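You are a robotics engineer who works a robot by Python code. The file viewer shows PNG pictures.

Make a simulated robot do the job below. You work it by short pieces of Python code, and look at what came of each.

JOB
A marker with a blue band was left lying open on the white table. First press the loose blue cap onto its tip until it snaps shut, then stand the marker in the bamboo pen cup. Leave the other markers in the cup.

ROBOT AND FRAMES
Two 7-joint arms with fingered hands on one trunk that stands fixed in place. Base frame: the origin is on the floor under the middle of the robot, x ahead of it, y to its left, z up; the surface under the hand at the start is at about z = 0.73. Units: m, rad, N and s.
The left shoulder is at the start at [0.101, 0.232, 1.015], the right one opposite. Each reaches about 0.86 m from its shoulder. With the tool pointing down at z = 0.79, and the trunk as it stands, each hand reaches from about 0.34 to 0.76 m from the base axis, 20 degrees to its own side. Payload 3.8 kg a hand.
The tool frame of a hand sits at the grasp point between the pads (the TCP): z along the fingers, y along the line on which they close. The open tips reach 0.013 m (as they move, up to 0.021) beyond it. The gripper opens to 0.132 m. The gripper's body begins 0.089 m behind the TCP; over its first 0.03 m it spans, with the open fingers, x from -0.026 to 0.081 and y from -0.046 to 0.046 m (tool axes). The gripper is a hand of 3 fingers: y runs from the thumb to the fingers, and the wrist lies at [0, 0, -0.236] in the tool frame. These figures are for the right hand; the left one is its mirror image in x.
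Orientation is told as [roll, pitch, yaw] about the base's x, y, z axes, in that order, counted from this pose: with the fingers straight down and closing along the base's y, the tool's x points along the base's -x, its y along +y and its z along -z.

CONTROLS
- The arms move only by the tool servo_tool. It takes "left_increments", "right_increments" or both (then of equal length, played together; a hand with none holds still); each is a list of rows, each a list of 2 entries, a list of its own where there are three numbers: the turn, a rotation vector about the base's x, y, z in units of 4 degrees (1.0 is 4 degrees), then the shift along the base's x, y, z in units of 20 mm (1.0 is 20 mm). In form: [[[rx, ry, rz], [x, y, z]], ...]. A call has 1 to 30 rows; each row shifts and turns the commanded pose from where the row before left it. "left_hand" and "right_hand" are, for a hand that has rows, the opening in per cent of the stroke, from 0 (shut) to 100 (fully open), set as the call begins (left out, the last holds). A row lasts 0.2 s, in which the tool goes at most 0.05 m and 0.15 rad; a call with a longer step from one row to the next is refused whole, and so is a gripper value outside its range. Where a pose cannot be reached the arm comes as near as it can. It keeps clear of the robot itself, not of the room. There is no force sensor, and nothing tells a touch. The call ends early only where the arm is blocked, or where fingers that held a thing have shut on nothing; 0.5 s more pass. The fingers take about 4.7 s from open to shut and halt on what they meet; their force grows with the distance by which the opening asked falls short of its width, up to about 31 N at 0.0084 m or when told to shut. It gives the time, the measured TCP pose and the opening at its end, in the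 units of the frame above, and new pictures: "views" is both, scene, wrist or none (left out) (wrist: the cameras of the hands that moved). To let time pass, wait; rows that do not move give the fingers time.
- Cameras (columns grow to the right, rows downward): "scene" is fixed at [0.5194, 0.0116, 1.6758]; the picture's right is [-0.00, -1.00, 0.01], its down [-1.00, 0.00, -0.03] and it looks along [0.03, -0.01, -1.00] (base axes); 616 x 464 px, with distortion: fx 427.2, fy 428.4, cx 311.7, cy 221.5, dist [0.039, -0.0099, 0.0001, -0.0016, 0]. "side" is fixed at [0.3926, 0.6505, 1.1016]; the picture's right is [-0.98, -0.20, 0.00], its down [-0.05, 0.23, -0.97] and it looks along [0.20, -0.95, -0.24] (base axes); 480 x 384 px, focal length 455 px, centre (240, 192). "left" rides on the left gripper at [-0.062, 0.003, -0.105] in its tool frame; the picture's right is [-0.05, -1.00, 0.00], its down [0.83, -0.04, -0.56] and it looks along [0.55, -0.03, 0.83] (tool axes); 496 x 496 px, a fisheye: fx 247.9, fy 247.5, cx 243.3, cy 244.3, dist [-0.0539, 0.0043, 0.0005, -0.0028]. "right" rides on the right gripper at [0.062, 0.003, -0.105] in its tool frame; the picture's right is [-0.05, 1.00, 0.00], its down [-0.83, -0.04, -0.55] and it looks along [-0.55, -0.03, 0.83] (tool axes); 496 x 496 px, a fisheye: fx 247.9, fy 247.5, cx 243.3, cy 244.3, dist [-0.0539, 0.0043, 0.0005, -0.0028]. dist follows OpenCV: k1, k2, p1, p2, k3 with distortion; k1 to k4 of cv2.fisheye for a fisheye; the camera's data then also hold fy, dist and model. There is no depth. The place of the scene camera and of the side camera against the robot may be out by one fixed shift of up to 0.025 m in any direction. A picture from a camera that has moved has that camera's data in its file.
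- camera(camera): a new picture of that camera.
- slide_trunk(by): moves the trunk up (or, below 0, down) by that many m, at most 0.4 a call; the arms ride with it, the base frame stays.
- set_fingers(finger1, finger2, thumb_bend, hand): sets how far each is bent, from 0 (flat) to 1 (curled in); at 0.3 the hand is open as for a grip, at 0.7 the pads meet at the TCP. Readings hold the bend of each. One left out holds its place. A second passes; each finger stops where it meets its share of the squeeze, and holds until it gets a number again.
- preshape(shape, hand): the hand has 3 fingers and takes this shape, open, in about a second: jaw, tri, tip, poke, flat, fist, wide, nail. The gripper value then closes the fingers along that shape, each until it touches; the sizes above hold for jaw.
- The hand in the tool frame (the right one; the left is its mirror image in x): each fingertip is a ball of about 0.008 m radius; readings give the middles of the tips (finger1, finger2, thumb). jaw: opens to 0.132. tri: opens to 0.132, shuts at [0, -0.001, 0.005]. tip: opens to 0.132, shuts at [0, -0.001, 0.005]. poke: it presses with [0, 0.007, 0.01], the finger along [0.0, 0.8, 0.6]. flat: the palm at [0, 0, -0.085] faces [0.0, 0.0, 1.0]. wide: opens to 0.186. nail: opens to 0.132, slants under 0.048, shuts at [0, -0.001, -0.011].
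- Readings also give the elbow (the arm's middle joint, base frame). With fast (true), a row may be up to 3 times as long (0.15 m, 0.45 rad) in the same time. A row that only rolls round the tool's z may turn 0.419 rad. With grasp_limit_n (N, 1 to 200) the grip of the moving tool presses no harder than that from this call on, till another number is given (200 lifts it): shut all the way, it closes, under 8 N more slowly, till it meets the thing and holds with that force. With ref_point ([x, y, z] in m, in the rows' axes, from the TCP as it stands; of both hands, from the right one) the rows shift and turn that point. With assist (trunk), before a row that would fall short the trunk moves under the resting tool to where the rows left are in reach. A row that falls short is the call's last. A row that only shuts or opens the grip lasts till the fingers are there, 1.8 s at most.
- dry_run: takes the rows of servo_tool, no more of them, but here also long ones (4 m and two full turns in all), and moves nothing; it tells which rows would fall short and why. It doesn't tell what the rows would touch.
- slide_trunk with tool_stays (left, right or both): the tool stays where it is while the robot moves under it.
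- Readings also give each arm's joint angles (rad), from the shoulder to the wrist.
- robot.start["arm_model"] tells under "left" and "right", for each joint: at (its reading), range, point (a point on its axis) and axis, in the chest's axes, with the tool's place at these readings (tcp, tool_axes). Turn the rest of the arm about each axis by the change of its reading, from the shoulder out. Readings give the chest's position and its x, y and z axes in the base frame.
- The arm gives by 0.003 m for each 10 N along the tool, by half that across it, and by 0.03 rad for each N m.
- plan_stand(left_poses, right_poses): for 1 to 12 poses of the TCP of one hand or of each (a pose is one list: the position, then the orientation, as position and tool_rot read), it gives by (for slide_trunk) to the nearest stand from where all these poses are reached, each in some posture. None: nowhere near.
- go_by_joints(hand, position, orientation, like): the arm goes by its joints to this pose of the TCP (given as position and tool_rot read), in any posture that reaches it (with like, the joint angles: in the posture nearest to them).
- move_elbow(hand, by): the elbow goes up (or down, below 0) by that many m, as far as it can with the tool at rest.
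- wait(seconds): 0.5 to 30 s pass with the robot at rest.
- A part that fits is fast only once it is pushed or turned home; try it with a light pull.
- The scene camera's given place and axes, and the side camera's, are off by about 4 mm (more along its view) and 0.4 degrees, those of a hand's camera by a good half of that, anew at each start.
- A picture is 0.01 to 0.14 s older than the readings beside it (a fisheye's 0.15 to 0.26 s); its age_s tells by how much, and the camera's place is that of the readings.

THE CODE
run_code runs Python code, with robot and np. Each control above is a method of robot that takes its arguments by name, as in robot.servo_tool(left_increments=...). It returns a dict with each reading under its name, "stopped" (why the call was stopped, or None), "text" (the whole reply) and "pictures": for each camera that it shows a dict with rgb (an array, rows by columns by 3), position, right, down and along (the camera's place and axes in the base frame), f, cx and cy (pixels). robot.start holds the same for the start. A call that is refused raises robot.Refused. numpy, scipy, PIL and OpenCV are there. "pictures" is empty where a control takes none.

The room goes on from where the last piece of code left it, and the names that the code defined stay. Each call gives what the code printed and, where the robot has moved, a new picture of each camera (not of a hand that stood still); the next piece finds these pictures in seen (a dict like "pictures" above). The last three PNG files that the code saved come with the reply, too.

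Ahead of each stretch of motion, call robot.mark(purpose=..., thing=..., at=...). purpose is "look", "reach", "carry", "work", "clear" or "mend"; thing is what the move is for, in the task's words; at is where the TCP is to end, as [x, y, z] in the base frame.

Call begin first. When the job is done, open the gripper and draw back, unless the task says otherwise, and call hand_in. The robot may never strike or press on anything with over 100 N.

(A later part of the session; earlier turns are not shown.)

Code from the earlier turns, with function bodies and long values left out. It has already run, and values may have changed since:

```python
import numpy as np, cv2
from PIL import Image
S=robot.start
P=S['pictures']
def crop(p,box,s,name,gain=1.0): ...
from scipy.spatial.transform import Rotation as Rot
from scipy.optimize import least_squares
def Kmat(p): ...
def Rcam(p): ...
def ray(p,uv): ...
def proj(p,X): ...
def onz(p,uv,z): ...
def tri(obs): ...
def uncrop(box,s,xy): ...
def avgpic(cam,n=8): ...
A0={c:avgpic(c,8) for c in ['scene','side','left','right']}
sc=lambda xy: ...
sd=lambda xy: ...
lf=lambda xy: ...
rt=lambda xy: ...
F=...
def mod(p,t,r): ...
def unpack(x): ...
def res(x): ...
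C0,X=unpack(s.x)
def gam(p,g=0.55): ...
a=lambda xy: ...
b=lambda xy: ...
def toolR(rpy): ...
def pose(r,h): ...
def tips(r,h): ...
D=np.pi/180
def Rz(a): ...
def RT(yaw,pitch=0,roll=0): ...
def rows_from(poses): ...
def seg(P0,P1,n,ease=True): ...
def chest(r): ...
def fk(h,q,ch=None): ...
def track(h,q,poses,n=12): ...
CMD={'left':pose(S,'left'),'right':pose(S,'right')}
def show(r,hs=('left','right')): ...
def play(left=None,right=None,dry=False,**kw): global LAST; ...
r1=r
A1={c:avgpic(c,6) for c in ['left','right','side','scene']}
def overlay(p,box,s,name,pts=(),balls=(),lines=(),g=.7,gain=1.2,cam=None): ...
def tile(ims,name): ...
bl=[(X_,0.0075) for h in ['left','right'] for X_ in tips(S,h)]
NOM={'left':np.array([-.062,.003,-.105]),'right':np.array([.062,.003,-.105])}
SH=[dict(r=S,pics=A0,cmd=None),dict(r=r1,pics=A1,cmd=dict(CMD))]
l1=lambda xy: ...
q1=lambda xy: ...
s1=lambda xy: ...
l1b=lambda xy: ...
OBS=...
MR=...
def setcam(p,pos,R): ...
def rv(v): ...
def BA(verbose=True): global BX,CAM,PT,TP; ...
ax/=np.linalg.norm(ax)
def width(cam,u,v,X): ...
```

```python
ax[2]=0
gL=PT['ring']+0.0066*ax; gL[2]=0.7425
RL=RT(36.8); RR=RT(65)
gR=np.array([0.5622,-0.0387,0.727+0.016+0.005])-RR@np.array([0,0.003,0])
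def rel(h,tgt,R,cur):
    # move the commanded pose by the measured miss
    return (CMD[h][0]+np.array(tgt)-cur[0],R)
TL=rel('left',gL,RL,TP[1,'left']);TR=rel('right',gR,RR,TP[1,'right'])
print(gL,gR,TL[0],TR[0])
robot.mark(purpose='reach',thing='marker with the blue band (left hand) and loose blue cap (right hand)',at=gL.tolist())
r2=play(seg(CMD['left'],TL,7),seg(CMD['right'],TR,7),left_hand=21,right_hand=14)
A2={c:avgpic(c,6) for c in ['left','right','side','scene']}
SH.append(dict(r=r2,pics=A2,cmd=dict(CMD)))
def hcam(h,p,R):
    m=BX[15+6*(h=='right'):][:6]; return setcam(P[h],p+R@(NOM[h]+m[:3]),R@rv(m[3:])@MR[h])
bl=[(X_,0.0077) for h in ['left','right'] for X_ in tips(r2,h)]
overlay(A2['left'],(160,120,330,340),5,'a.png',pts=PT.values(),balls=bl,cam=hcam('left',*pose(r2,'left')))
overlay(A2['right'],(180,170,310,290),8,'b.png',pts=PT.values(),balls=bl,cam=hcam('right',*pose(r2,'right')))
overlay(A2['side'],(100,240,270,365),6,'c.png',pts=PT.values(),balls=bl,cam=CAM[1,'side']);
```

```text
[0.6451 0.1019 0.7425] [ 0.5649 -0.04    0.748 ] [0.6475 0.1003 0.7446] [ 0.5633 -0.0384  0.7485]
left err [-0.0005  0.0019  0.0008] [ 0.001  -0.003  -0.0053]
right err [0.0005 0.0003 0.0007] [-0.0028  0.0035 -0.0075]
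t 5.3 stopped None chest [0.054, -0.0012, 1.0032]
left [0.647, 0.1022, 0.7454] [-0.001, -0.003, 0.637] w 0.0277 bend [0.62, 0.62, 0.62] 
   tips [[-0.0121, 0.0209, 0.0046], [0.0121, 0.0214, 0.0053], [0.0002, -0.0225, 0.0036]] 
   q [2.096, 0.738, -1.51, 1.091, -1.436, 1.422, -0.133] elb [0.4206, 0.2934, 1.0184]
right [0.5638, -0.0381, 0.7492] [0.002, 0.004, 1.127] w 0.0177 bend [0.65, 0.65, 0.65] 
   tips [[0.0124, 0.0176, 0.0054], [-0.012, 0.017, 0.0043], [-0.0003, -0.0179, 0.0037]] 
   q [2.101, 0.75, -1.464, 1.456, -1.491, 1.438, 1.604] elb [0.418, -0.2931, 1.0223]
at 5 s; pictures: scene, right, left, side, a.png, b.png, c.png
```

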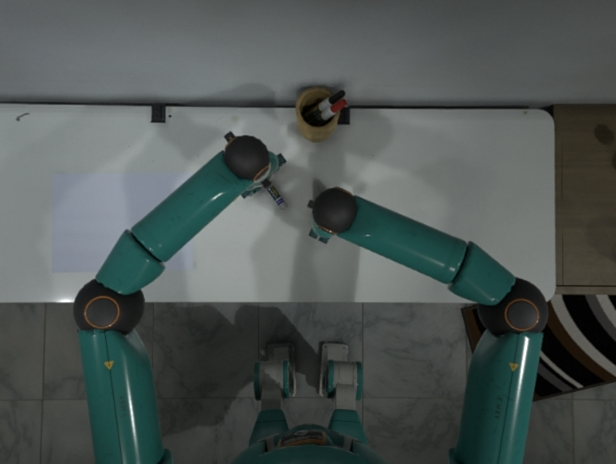

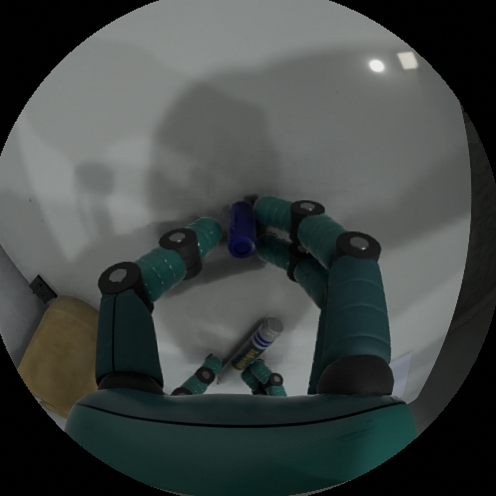

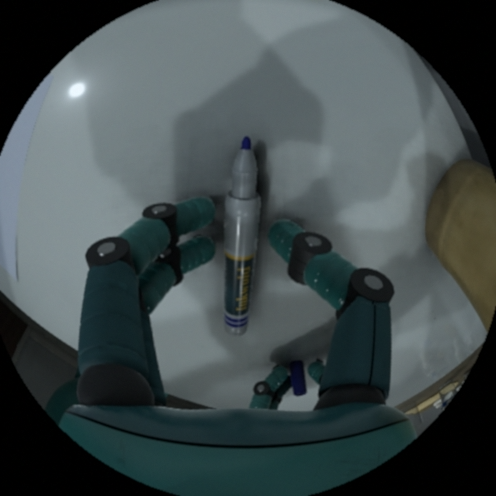

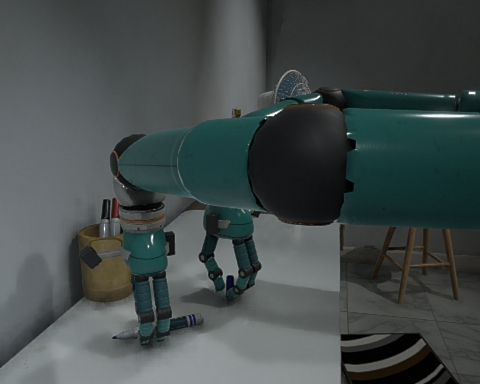

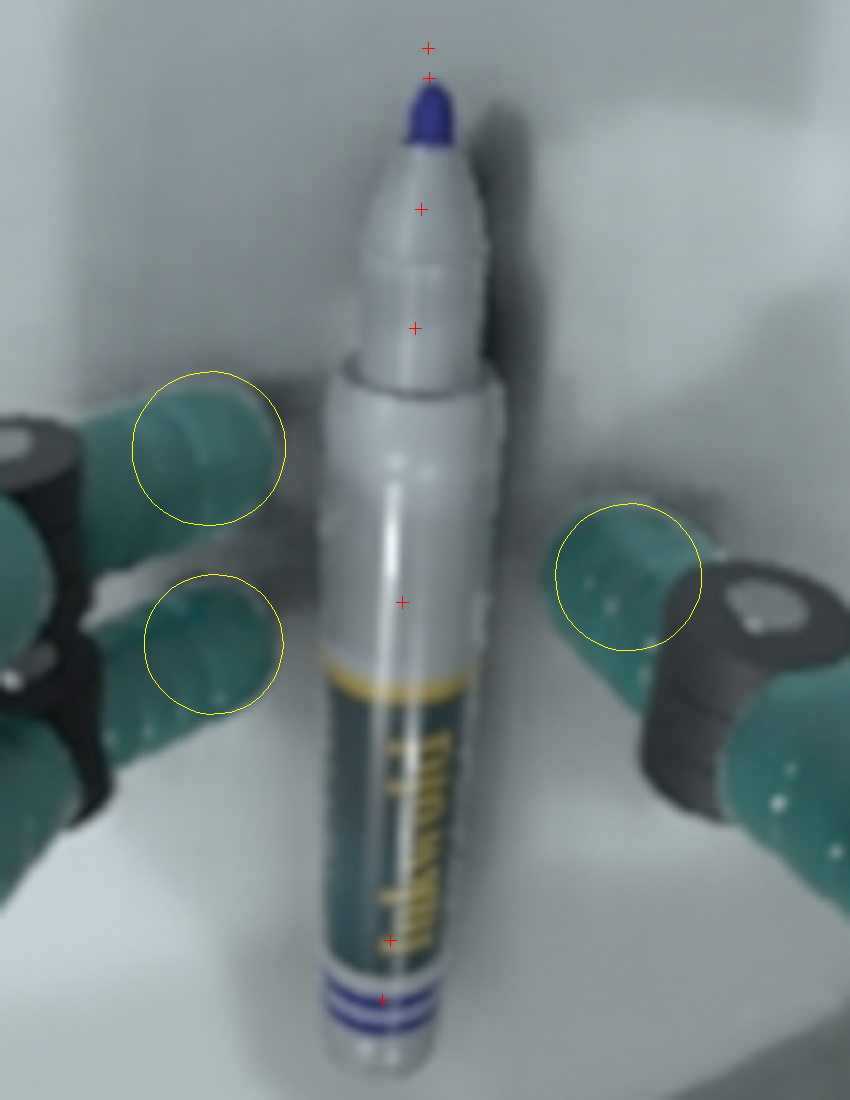

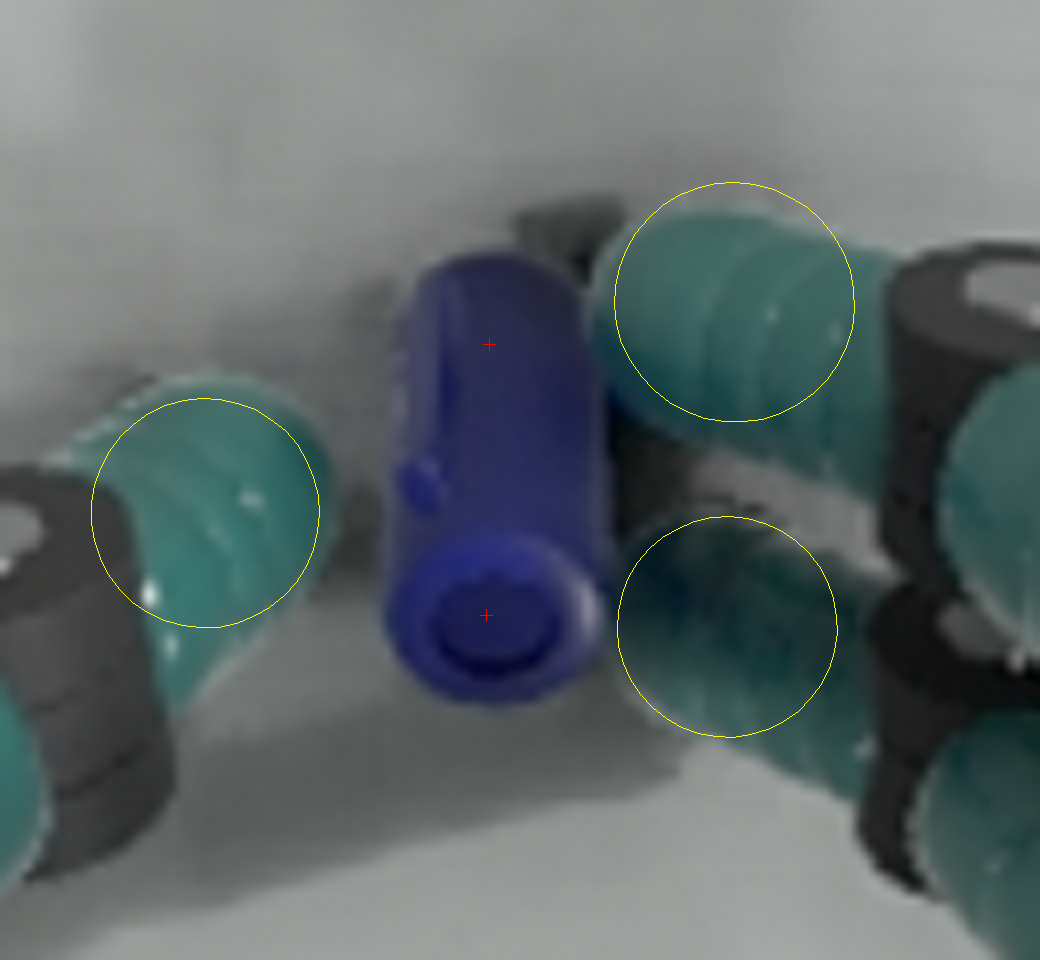

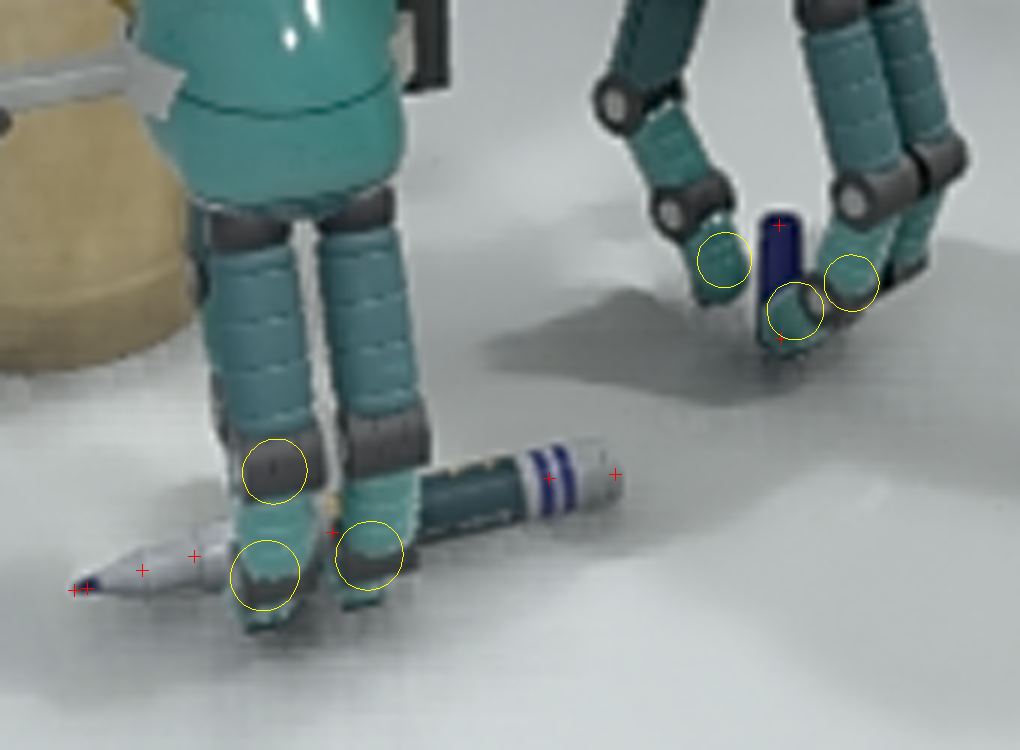

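```python
l2=lambda xy:uncrop((160,120),5,xy); q2=lambda xy:uncrop((180,170),8,xy); s2=lambda xy:uncrop((100,240),6,xy)
OBS+=[(2,'left','nib',l2((433,84)),.7),(2,'left','tip',l2((431,116)),.7),(2,'left','cone',l2((425,251)),.8),(2,'left','sh',l2((418,378)),.8),(2,'left','ring',l2((403,654)),.9),(2,'left','band',l2((383,986)),1),
(2,'left',('left',0),l2((205,458)),1.2),(2,'left',('left',1),l2((210,650)),1.2),(2,'left',('left',2),l2((619,575)),1.2),
(2,'right','capt',q2((495,616)),.6),(2,'right','capb',q2((497,340)),.7),(2,'right',('right',0),q2((706,326)),1.2),(2,'right',('right',2),q2((213,494)),1.2),
(2,'side',('right',2),s2((720,272)),.8),(2,'side',('right',1),s2((785,320)),.9),(2,'side',('left',0),s2((260,592)),.9),(2,'side',('left',1),s2((360,568)),.9)]
import inspect
def BA(sp=.0018,sr=.004):
    global CAM,TP,PT,BX
    keys=sorted({o[2] for o in OBS if isinstance(o[2],str)}); n=len(SH); base=33+12*n
    def un(x):
        CAM={};TP={}
        a_=mod(P['scene'],x[:3]+x[3:6],x[6:9]);b_=mod(P['side'],x[:3]+x[9:12],x[12:15])
        for i,s_ in enumerate(SH):
            CAM[i,'scene']=a_;CAM[i,'side']=b_
            for j,h in enumerate(NOM):
                p,R=pose(s_['r'],h);p=(p+s_['pics'][h]['position']-R@NOM[h])/2;e=x[33+12*i+6*j:][:6];p=p+e[:3];R=rv(e[3:])@R;TP[i,h]=(p,R)
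                m=x[15+6*j:][:6];CAM[i,h]=setcam(P[h],p+R@(NOM[h]+m[:3]),R@rv(m[3:])@MR[h])
        return CAM,TP,dict(zip(keys,x[base:].reshape(-1,3)))
    def pt(o,x,TP,PT):
        if isinstance(o[2],str): return PT[o[2]]
        h,j=o[2];t=np.array(SH[o[0]]['r'][h+'_fingertips'][j],float)
        t[0]=[.0122,-.0122,0][j]*(1 if h=='right' else -1)
        t=t+np.array([0,-x[27] if j<2 else x[28],x[29] if j<2 else x[30]]);return TP[o[0],h][0]+TP[o[0],h][1]@t
    def res(x):
        CAM,TP,PT=un(x);r=[x[:3]/.015,x[3:6]/.004,x[6:9]/.006,x[9:12]/.004,x[12:15]/.006,x[15:18]/.0025,x[18:21]/.005,x[21:24]/.0025,x[24:27]/.005,x[27:33]/.001,[(x[27]-x[28])/.0005]]
        for i,s_ in enumerate(SH):
            for j,h in enumerate(NOM):
                e=x[33+12*i+6*j:][:6];r+=[e[:3]/sp,e[3:]/sr]
        for o in OBS: r.append((proj(CAM[o[0],o[1]],pt(o,x,TP,PT))-o[3])/o[4])
        return np.concatenate(r)
    x0=np.r_[np.zeros(base),np.concatenate([tri([(C0[o[1]] if o[1] in('scene','side') else SH[o[0]]['pics'][o[1]],o[3]) for o in OBS if o[2]==k])[0] for k in keys])]
    s=least_squares(res,x0,x_scale=1e-3,max_nfev=8);BX=s.x;CAM,TP,PT=un(s.x)
    sg=np.sqrt(np.diag(np.linalg.inv(s.jac.T@s.jac)))
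    print('cost',s.cost,len(OBS)); print(s.x[:33].reshape(-1,3))
    for k,g in zip(keys,sg[base:].reshape(-1,3)): print(k,PT[k],g)
    print(s.x[33:base].reshape(-1,6))
    for h in NOM: print(h,TP[n-1,h][0])
    for o in OBS:
        e=proj(CAM[o[0],o[1]],pt(o,s.x,TP,PT))-o[3]
        if np.abs(e).max()>1.8*o[4]: print('  big',o[:3],e)
BA()
def intool(T,X): return T[1].T@(X-T[0])
for k in ['end','band','ring','sh','nib']: print(k,intool(TP[2,'left'],PT[k]))
for k in ['capb','capt']: print(k,intool(TP[2,'right'],PT[k]))
overlay(A2['right'],(170,310,300,400),8,'a.png',g=.5,gain=1.4)
overlay(A2['left'],(240,340,340,415),10,'b.png',g=.5,gain=1.4);
```

```text
cost 46.808853750446474 76
[[ 0.0052 -0.0067 -0.0148]
 [ 0.0011 -0.0004 -0.0005]
 [-0.001  -0.0017  0.0047]
 [-0.0007 -0.0001 -0.0006]
 [ 0.0054 -0.0011  0.0042]
 [-0.004  -0.0004  0.0004]
 [ 0.0013  0.0023  0.0002]
 [ 0.0049  0.0035 -0.004 ]
 [-0.0007 -0.0015  0.0043]
 [ 0.0004  0.0003 -0.0004]
 [ 0.001   0.     -0.    ]]
band [0.5954 0.0646 0.7392] [0.001  0.001  0.0013]
capb [ 0.5611 -0.0395  0.7285] [0.0009 0.001  0.0014]
capt [ 0.5614 -0.0389  0.7631] [0.0009 0.001  0.0013]
cone [0.675  0.1238 0.7388] [0.0011 0.0011 0.0019]
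end [0.5816 0.055  0.7363] [0.0011 0.0012 0.0015]
nib [0.6875 0.1331 0.7378] [0.0011 0.0011 0.0018]
ring [0.6391 0.0972 0.7382] [0.001  0.001  0.0014]
sh [0.6653 0.1166 0.7398] [0.001  0.0011 0.0017]
tip [0.6851 0.1313 0.7377] [0.0011 0.0011 0.0015]
[[ 0.0007  0.0002  0.0002  0.0003 -0.001   0.0024]
 [-0.0003 -0.0001 -0.0004 -0.0009  0.0008  0.0008]
 [-0.003   0.0008  0.0026 -0.0051  0.0013 -0.0061]
 [ 0.0007 -0.0022  0.0007  0.0021  0.0001 -0.0035]
 [ 0.0013  0.001  -0.0022  0.0007 -0.0005  0.0013]
 [ 0.0005  0.0004 -0.0007  0.     -0.0001 -0.0001]]
left [0.6481 0.1036 0.7427]
right [ 0.5644 -0.0376  0.7486]
  big (0, 'side', 'capt') [-0.3515  1.2235]
  big (1, 'side', ('left', 1)) [ 1.7579 -1.0456]
  big (2, 'right', ('right', 0)) [ 2.1906 -2.2883]
end [0.0824 0.0007 0.0061]
band [0.0656 0.0001 0.0033]
ring [0.0111 0.0003 0.0044]
sh [-0.0215  0.0002  0.0029]
nib [-0.0492  0.0003  0.0051]
capb [0.0031 0.0022 0.0201]
capt [ 0.0025  0.0022 -0.0145]
at 5 s; pictures: a.png, b.png
```

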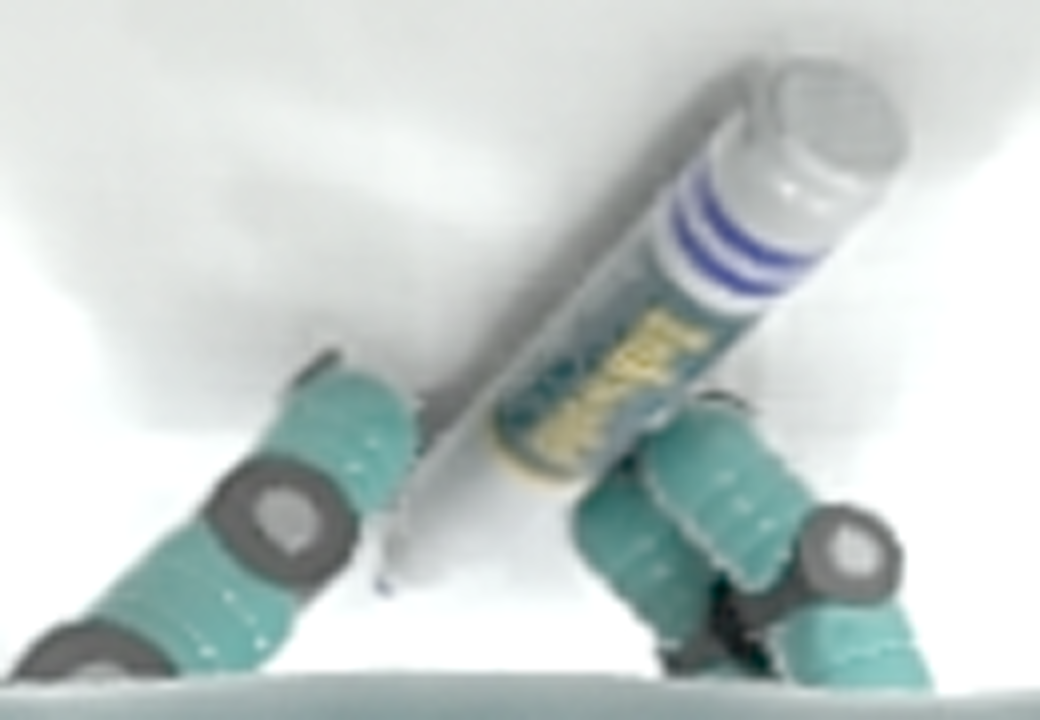

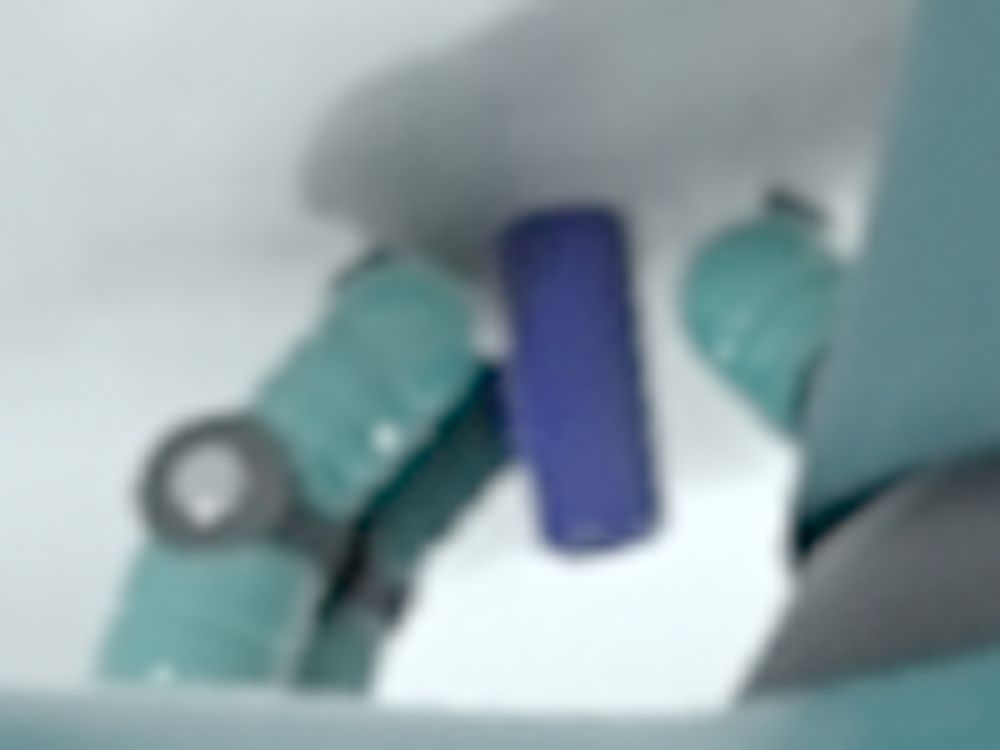

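```python
q2b=lambda xy:uncrop((170,310),8,xy); l2b=lambda xy:uncrop((240,340),10,xy)
OBS+=[(2,'right','end',q2b((836,117)),.8),(2,'right','tip',q2b((384,584)),.8),(2,'right','band',q2b((748,222)),1),(2,'right','ring',q2b((545,442)),1),(2,'right',('left',2),q2b((360,428)),.8),(2,'right',('left',1),q2b((703,458)),.8),(2,'right',('left',0),q2b((625,515)),.9),
(2,'left','capb',l2b((562,228)),.7),(2,'left','capt',l2b((601,537)),.7),(2,'left',('right',1),l2b((405,322)),.8),(2,'left',('right',2),l2b((762,295)),.8)]
BA()
for k in ['end','band','ring','sh','nib']: print(k,intool(TP[2,'left'],PT[k]))
for k in ['capb','capt']: print(k,intool(TP[2,'right'],PT[k]))
```

```text
cost 61.818785998037946 87
[[ 0.0055 -0.0071 -0.0151]
 [ 0.001  -0.0003 -0.0005]
 [-0.0007 -0.0017  0.0038]
 [-0.0006 -0.0002 -0.0006]
 [ 0.0054 -0.0019  0.0035]
 [-0.004  -0.0007  0.0005]
 [ 0.001   0.0029  0.0005]
 [ 0.0049  0.0035 -0.0039]
 [ 0.0002 -0.0023  0.0028]
 [ 0.0005  0.0005 -0.0003]
 [ 0.0007  0.      0.    ]]
band [0.5958 0.0643 0.7394] [0.001  0.001  0.0012]
capb [ 0.5611 -0.0394  0.7286] [0.0009 0.001  0.0013]
capt [ 0.5612 -0.039   0.7637] [0.0009 0.001  0.0012]
cone [0.6751 0.1235 0.739 ] [0.0011 0.0011 0.0019]
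end [0.5824 0.0547 0.7366] [0.001  0.0011 0.0013]
nib [0.6875 0.1328 0.738 ] [0.0011 0.0011 0.0017]
ring [0.6394 0.097  0.7388] [0.001  0.001  0.0013]
sh [0.6654 0.1163 0.74  ] [0.001  0.0011 0.0017]
tip [0.6852 0.131  0.738 ] [0.001  0.001  0.0014]
[[ 0.0009  0.0002  0.0004  0.0003 -0.0016  0.002 ]
 [-0.0004  0.0001 -0.0003 -0.0005  0.0007  0.0007]
 [-0.003   0.0007  0.0028 -0.0049  0.0012 -0.0069]
 [ 0.0006 -0.0023  0.0009  0.0017 -0.0002 -0.0058]
 [ 0.0012  0.0007 -0.0024  0.0004  0.0013  0.0031]
 [ 0.0005  0.0008 -0.0012  0.     -0.0009  0.0028]]
left [0.648  0.1033 0.7425]
right [ 0.5645 -0.0372  0.7481]
  big (1, 'left', 'capt') [-0.0258  1.1552]
  big (1, 'side', ('left', 1)) [ 1.7717 -0.9965]
  big (1, 'left', ('right', 1)) [-0.6496 -1.8386]
  big (2, 'right', ('right', 0)) [ 1.8811 -2.4433]
  big (2, 'left', ('right', 1)) [-0.9162  1.6866]
end [0.0816 0.0002 0.0058]
band [ 0.0651 -0.0001  0.0029]
ring [0.0106 0.0001 0.0037]
sh [-0.0218  0.      0.0026]
nib [-0.0494  0.0001  0.0046]
capb [0.0034 0.0021 0.0195]
capt [ 0.0031  0.0022 -0.0155]
at 5 s; pictures: none, as the robot has not moved
```

```python
TR=(CMD['right'][0]+RR@np.array([0.0032,-0.0008,-0.001]),RR)
robot.mark(purpose='reach',thing='marker with the blue band (left hand) and loose blue cap (right hand)',at=CMD['left'][0].tolist())
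r3=play([CMD['left']]*6,seg(CMD['right'],TR,3)+[TR]*2,left_hand=0,grasp_limit_n=20)
def snap(r,n=6,cams=('left','right','side','scene')):
    A={c:avgpic(c,n) for c in cams}; return A
A3=snap(r3)
overlay(A3['left'],(160,120,330,340),5,'a.png')
overlay(A3['right'],(180,170,310,290),8,'b.png',pts=[[0,.003,.0205],[0,.003,-.0145]],cam=hcam('right',np.zeros(3),np.eye(3)))
overlay(A3['left'],(240,340,340,415),10,'c.png',g=.5,gain=1.4);
```

```text
left err [-0.0005  0.0019  0.0005] [ 0.0026 -0.0018 -0.0053]
right err [-0.0004 -0.0018  0.0002] [-0.0028  0.0035 -0.0075]
t 7.2 stopped None chest [0.0541, -0.0012, 1.0031]
left [0.647, 0.1022, 0.7451] [0.001, -0.003, 0.637] w 0.0139 bend [0.67, 0.66, 0.66] 
   tips [[-0.0125, 0.0141, 0.0053], [0.012, 0.0143, 0.0055], [0.0008, -0.014, 0.0037]] 
   q [2.098, 0.738, -1.511, 1.091, -1.436, 1.424, -0.131] elb [0.4206, 0.2934, 1.0184]
right [0.5623, -0.0435, 0.7497] [0.002, 0.004, 1.127] w 0.0177 bend [0.65, 0.65, 0.65] 
   tips [[0.0124, 0.0176, 0.0054], [-0.012, 0.017, 0.0043], [-0.0003, -0.0179, 0.0037]] 
   q [2.1, 0.764, -1.464, 1.47, -1.491, 1.438, 1.602] elb [0.4214, -0.2994, 1.0244]
at 7 s; pictures: scene, right, left, side, a.png, b.png, c.png
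```

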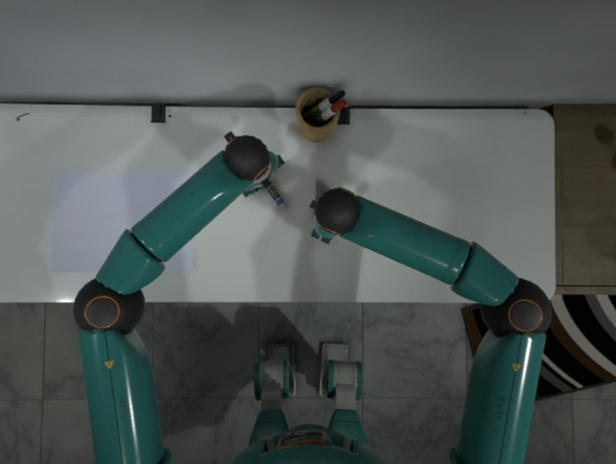

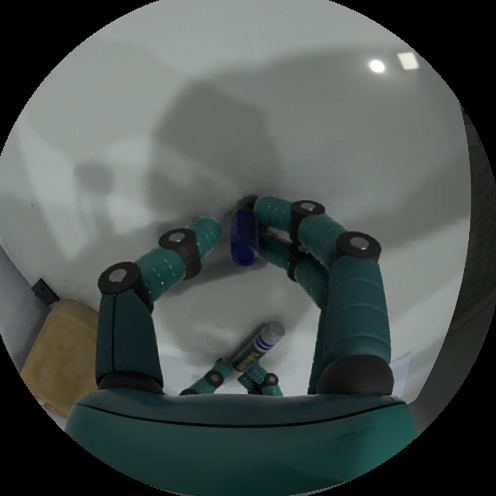

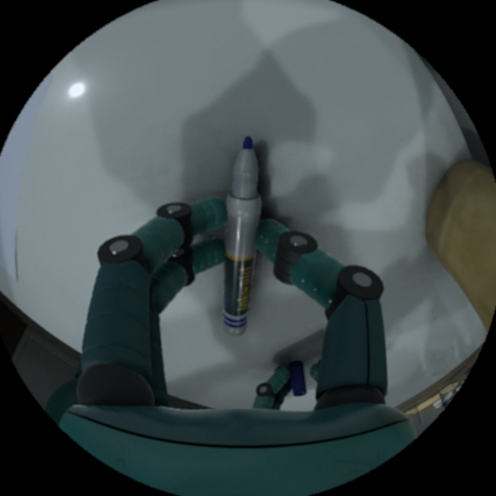

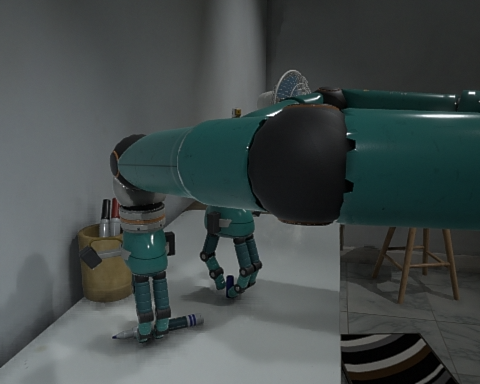

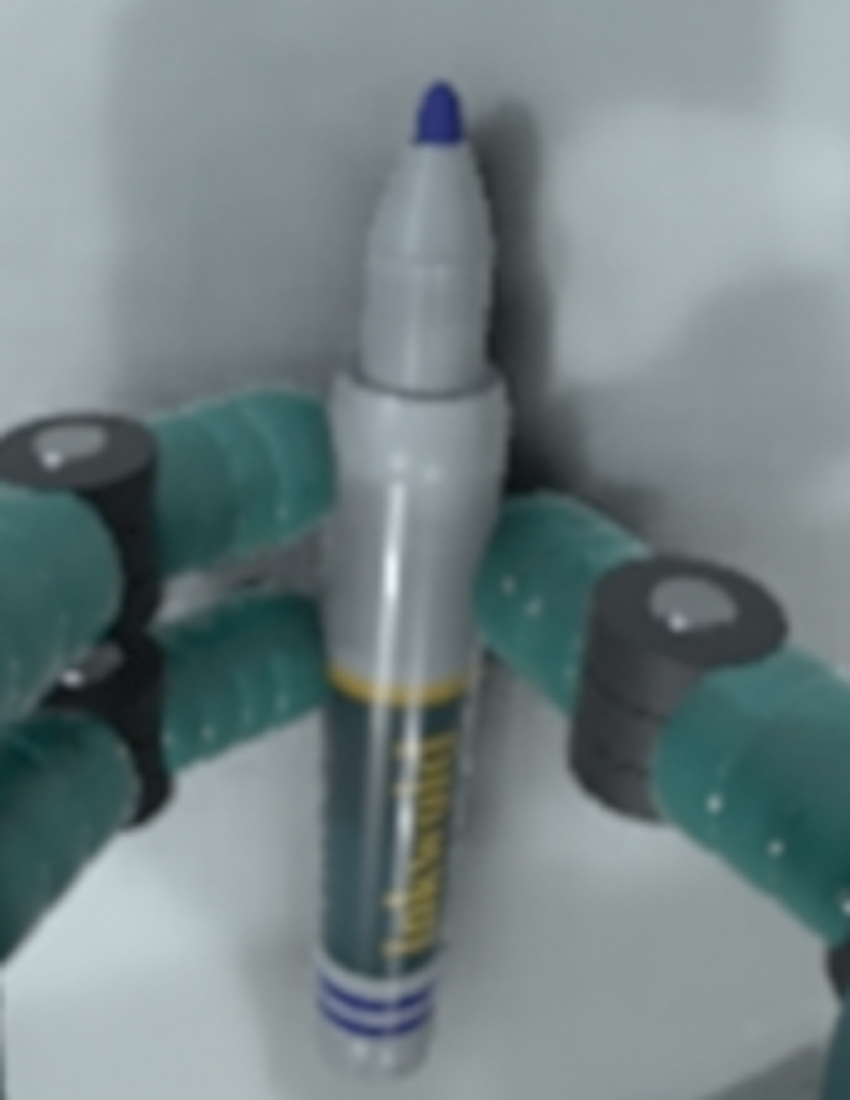

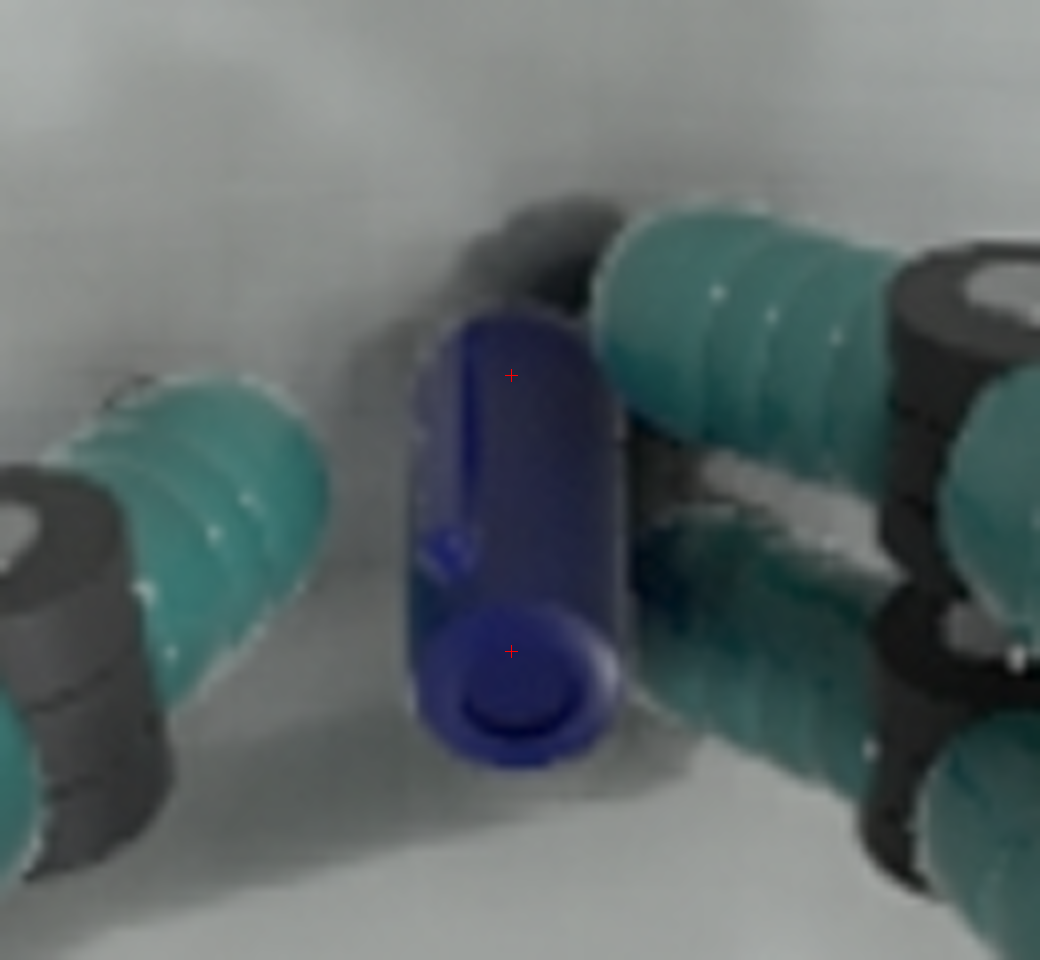

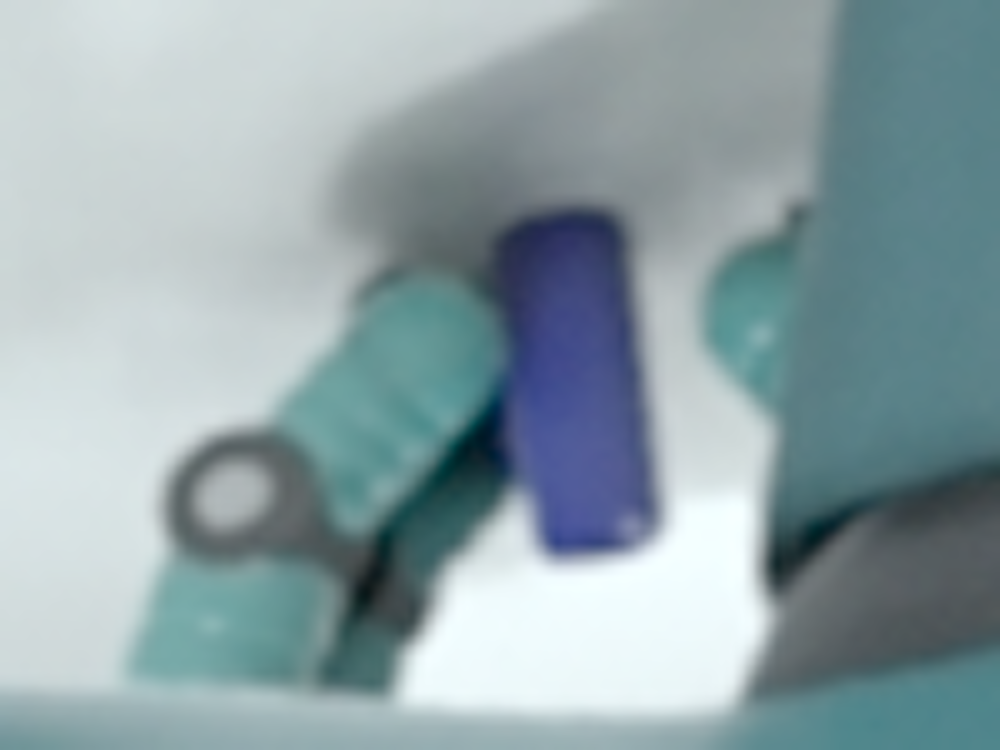

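```python
robot.mark(purpose='reach',thing='loose blue cap',at=CMD['right'][0].tolist())
r4=play(None,[CMD['right']]*4,right_hand=0,grasp_limit_n=7)
A4=snap(r4)
overlay(A4['right'],(180,170,310,290),8,'a.png',pts=[[0,.003,.0205],[0,.003,-.0145]],cam=hcam('right',np.zeros(3),np.eye(3)))
overlay(A4['left'],(240,340,340,415),10,'b.png',g=.5,gain=1.4)
overlay(A4['side'],(190,240,270,320),10,'c.png');
```

```text
right err [-0.0006 -0.0018  0.0007] [-0.0028  0.0035 -0.0075]
t 8.8 stopped None chest [0.0541, -0.0012, 1.0031]
left [0.647, 0.1022, 0.7451] [0.001, -0.003, 0.637] w 0.0139 bend [0.67, 0.66, 0.66] 
   tips [[-0.0125, 0.0141, 0.0053], [0.012, 0.0143, 0.0055], [0.0008, -0.014, 0.0037]] 
   q [2.098, 0.738, -1.511, 1.091, -1.436, 1.424, -0.131] elb [0.4206, 0.2934, 1.0184]
right [0.5621, -0.0435, 0.7502] [0.002, 0.004, 1.127] w 0.0043 bend [0.7, 0.68, 0.69] 
   tips [[0.0118, 0.009, 0.0051], [-0.0121, 0.0122, 0.0054], [-0.0001, -0.0107, 0.004]] 
   q [2.1, 0.764, -1.463, 1.47, -1.491, 1.438, 1.604] elb [0.4214, -0.2994, 1.0244]
at 9 s; pictures: scene, right, side, a.png, b.png, c.png
```

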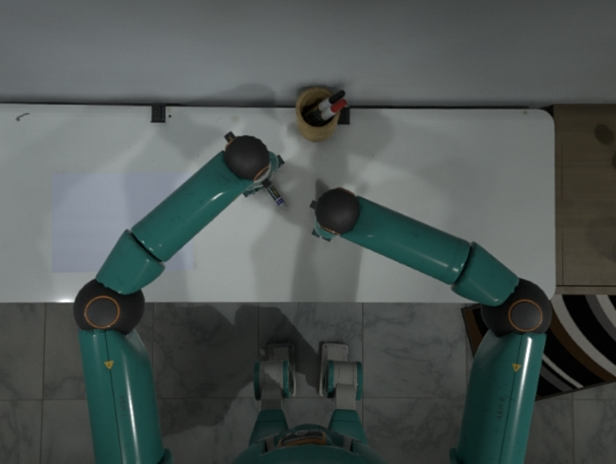

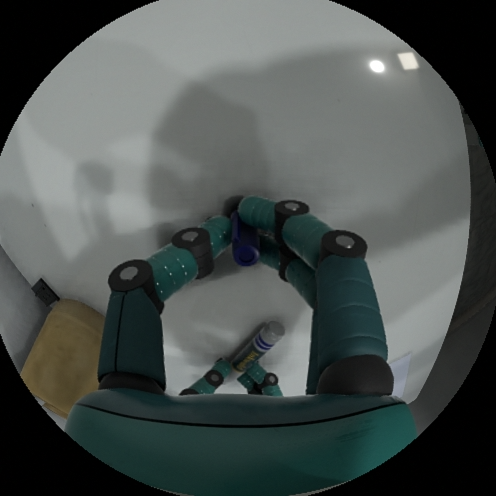

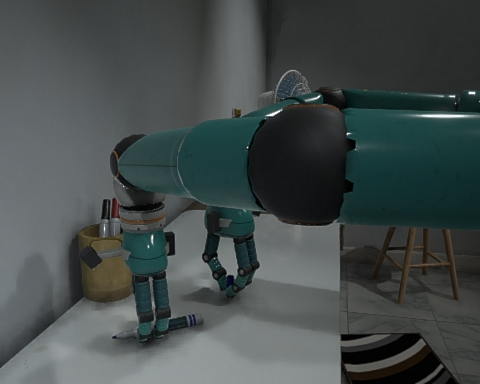

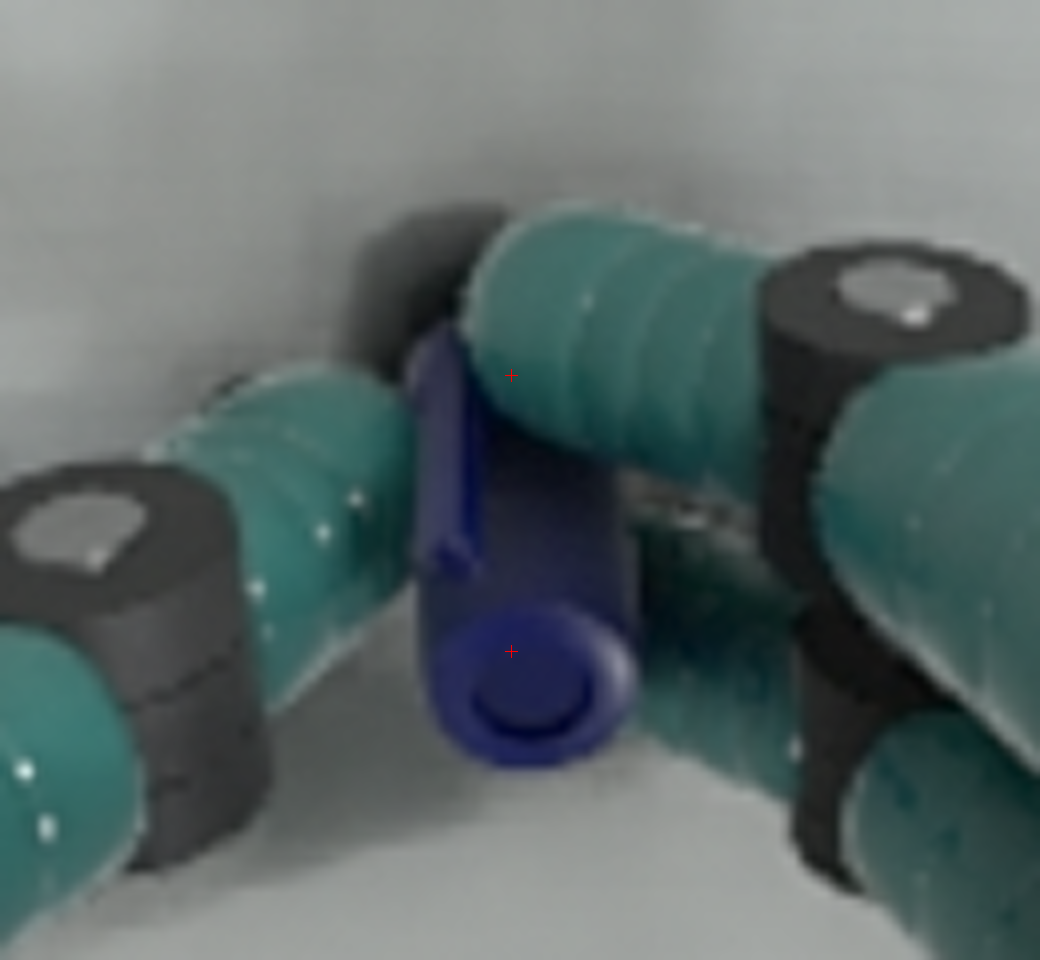

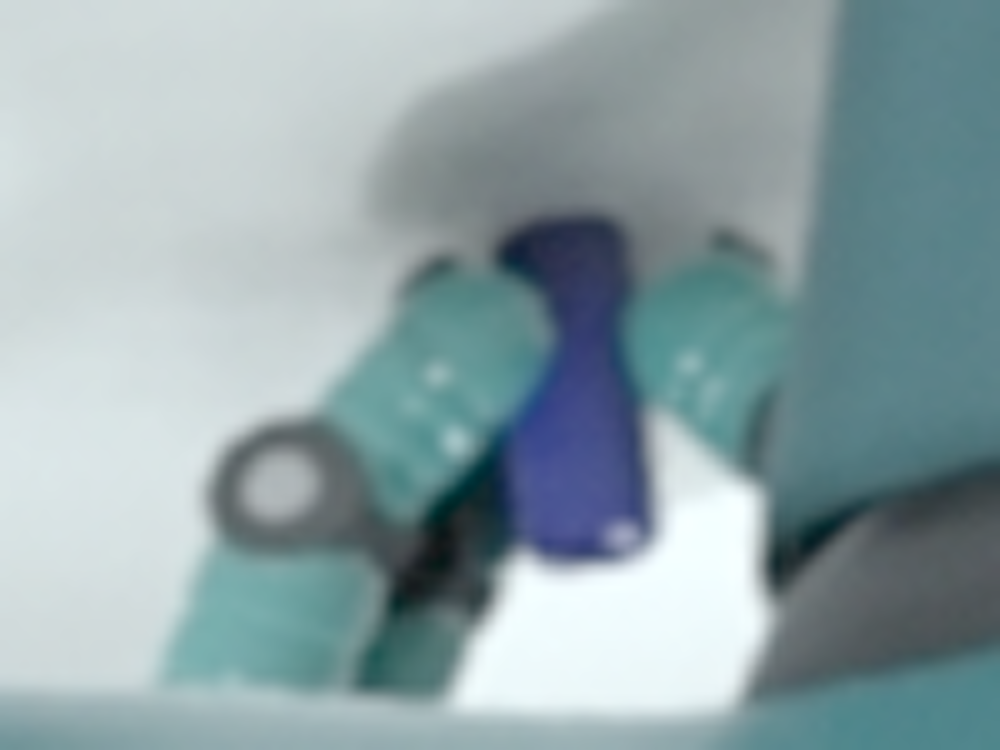

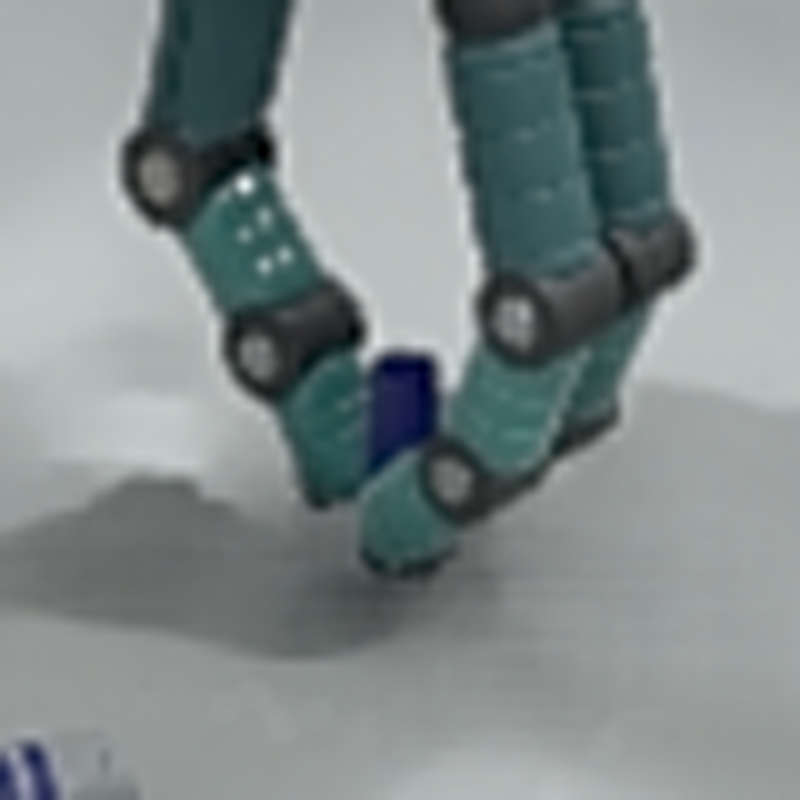

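```python
def ss(t,a,b):
    u=np.clip((t-a)/(b-a),0,1); return 0.3*u+0.7*(3*u*u-2*u**3)
ZT=0.729
def mk(M,yaw,n=26):
    pl=CMD['left'][0];pr=CMD['right'][0];Rf=RT(yaw,-90)
    pf=np.array([M[0],M[1],ZT+0.082+0.005])-Rf@np.array([0,0,0.004])
    prf=np.array([M[0],M[1],ZT+0.005+0.132+0.021+0.014])-RR@np.array([-0.001,0.0033,0])
    L=[];Rr=[]
    for t in np.linspace(0,1,n+1):
        p=pl+(pf-pl)*ss(t,.08,.92); p[2]=pl[2]+(pf[2]+0.012-pl[2])*ss(t,0,.5)-0.012*ss(t,.75,1)
        L.append((p,RT(36.8+(yaw-36.8)*ss(t,.07,.75),-90*ss(t,.15,.95))))
        p=pr+(prf-pr)*ss(t,.55,1); p[2]=pr[2]+(prf[2]+0.012-pr[2])*ss(t,0,.7)-0.012*ss(t,.8,1)
        Rr.append((p,RR))
    return L,Rr
for M,yaw in [((0.62,0.04),-50),((0.62,0.04),-55),((0.62,0.02),-45),((0.62,0.04),-60),((0.60,0.02),-55)]:
    L,Rr=mk(M,yaw); print(M,yaw,max(np.linalg.norm(r_[0]) for r_ in rows_from(L))*4*D,min((p+R@[0.082,0,0.012])[2] for p,R in L[3:]))
    print('  ',robot.dry_run(left_increments=rows_from(L),right_increments=rows_from(Rr))['text'].split('\n')[0])
    ext=[([0.66,0.03,0.93],RT(yaw+5,-90)),([0.79,-0.008,0.94],RT(-40,-90)),([0.79,-0.008,0.865],RT(-40,-90))]
    print('  ',robot.dry_run(left_increments=rows_from(L+ext))['text'].split('\n')[0])
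L,Rr=mk((0.62,0.04),-55)
for o in track('left',r4['left_joint angles'],L,1)[1::3]: print(o)
```

```text
(0.62, 0.04) -50 0.14968321258519027 0.734
   every row is in reach
   every row is in reach
(0.62, 0.04) -55 0.15480656673343385 0.734
   every row is in reach
   every row is in reach
(0.62, 0.02) -45 0.14481555587387462 0.734
   every row is in reach
   every row is in reach
(0.62, 0.04) -60 0.16003883446489967 0.734
   every row is in reach
   every row is in reach
(0.6, 0.02) -55 0.15480656673343385 0.734
   every row is in reach
   every row is in reach
(array([ 2.11,  0.74, -1.51,  1.08, -1.43,  1.44, -0.14]), array([0.42, 0.29, 1.02]), 0.0)
(array([ 2.14,  0.76, -1.5 ,  1.14, -1.44,  1.46, -0.27]), array([0.42, 0.29, 1.04]), 0.0)
(array([ 2.19,  0.84, -1.51,  1.38, -1.58,  1.39, -0.38]), array([0.41, 0.32, 1.06]), 0.0)
(array([ 2.2 ,  0.99, -1.51,  1.71, -1.8 ,  1.2 , -0.49]), array([0.39, 0.36, 1.07]), 0.0)
(array([ 2.08,  1.18, -1.49,  1.94, -2.08,  0.85, -0.63]), array([0.36, 0.42, 1.05]), 0.0)
(array([ 1.88,  1.29, -1.44,  1.98, -2.34,  0.38, -0.73]), array([0.34, 0.46, 1.02]), 0.0)
(array([ 1.51,  1.25, -1.14,  1.91, -2.56,  0.09, -0.77]), array([0.31, 0.47, 0.95]), 0.0)
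(array([ 1.21,  1.1 , -0.84,  1.86, -2.7 , -0.01, -0.87]), array([0.29, 0.46, 0.87]), 0.0)
(array([ 1.14,  1.04, -0.79,  1.82, -2.73, -0.07, -0.9 ]), array([0.28, 0.46, 0.85]), 0.0)
at 9 s; pictures: scene, side
```

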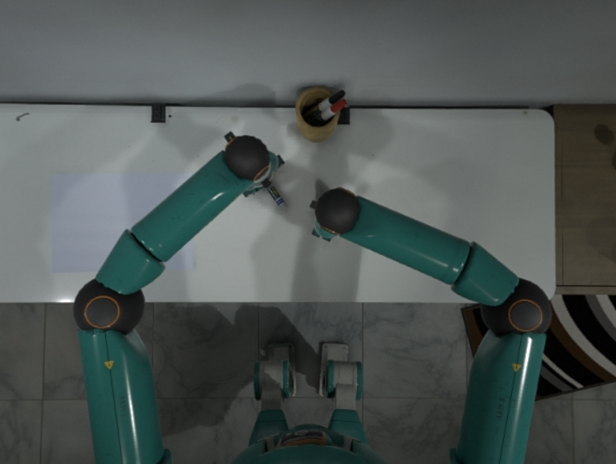

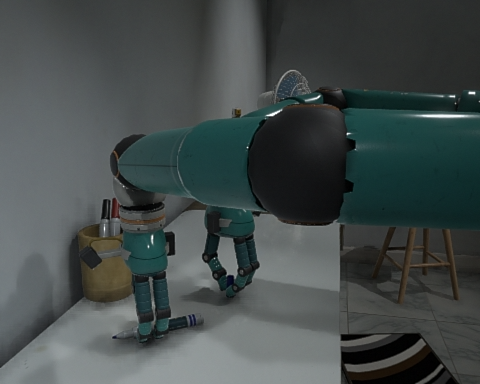

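```python
L,Rr=mk((0.62,0.04),-50,28)
robot.mark(purpose='carry',thing='marker with the blue band turned tip up, blue cap over its tip',at=L[-1][0].tolist())
r5=play(L,Rr)
A5=snap(r5)
overlay(A5['left'],(160,60,330,340),4,'a.png',g=.6,gain=1.3)
overlay(A5['right'],(160,100,330,290),6,'b.png',g=.6,gain=1.3)
overlay(A5['side'],(110,140,260,340),5,'c.png');
```

```text
left err [0.005  0.0086 0.011 ] [0.2379 0.1969 0.0046]
right err [-0.0373 -0.0482  0.0137] [-0.0023  0.0022  0.0025]
t 13.5 stopped stopped in row 21 (right hand): the held thing left the tool; the commanded pose is now the measured one chest [0.0543, -0.0014, 1.0027]
left [0.6224, 0.0517, 0.827] [0.009, -1.262, -0.877] w 0.0122 bend [0.67, 0.67, 0.66] 
   tips [[-0.0125, 0.0141, 0.0053], [0.012, 0.0143, 0.0055], [0.0008, -0.0142, 0.0037]] 
   q [1.529, 1.25, -1.136, 1.983, -2.726, 0.276, -0.576] elb [0.3137, 0.4729, 0.946]
right [0.5853, -0.0105, 0.9147] [0.001, 0.003, 1.137] w 0.0 bend [0.71, 0.71, 0.71] 
   tips [[0.0124, 0.0048, 0.004], [-0.0121, 0.0057, 0.0052], [-0.0002, -0.0061, 0.0033]] 
   q [2.356, 0.656, -1.353, 1.161, -1.337, 1.721, 1.475] elb [0.4106, -0.2486, 1.1014]
at 13 s; pictures: scene, right, left, side, a.png, b.png, c.png
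```

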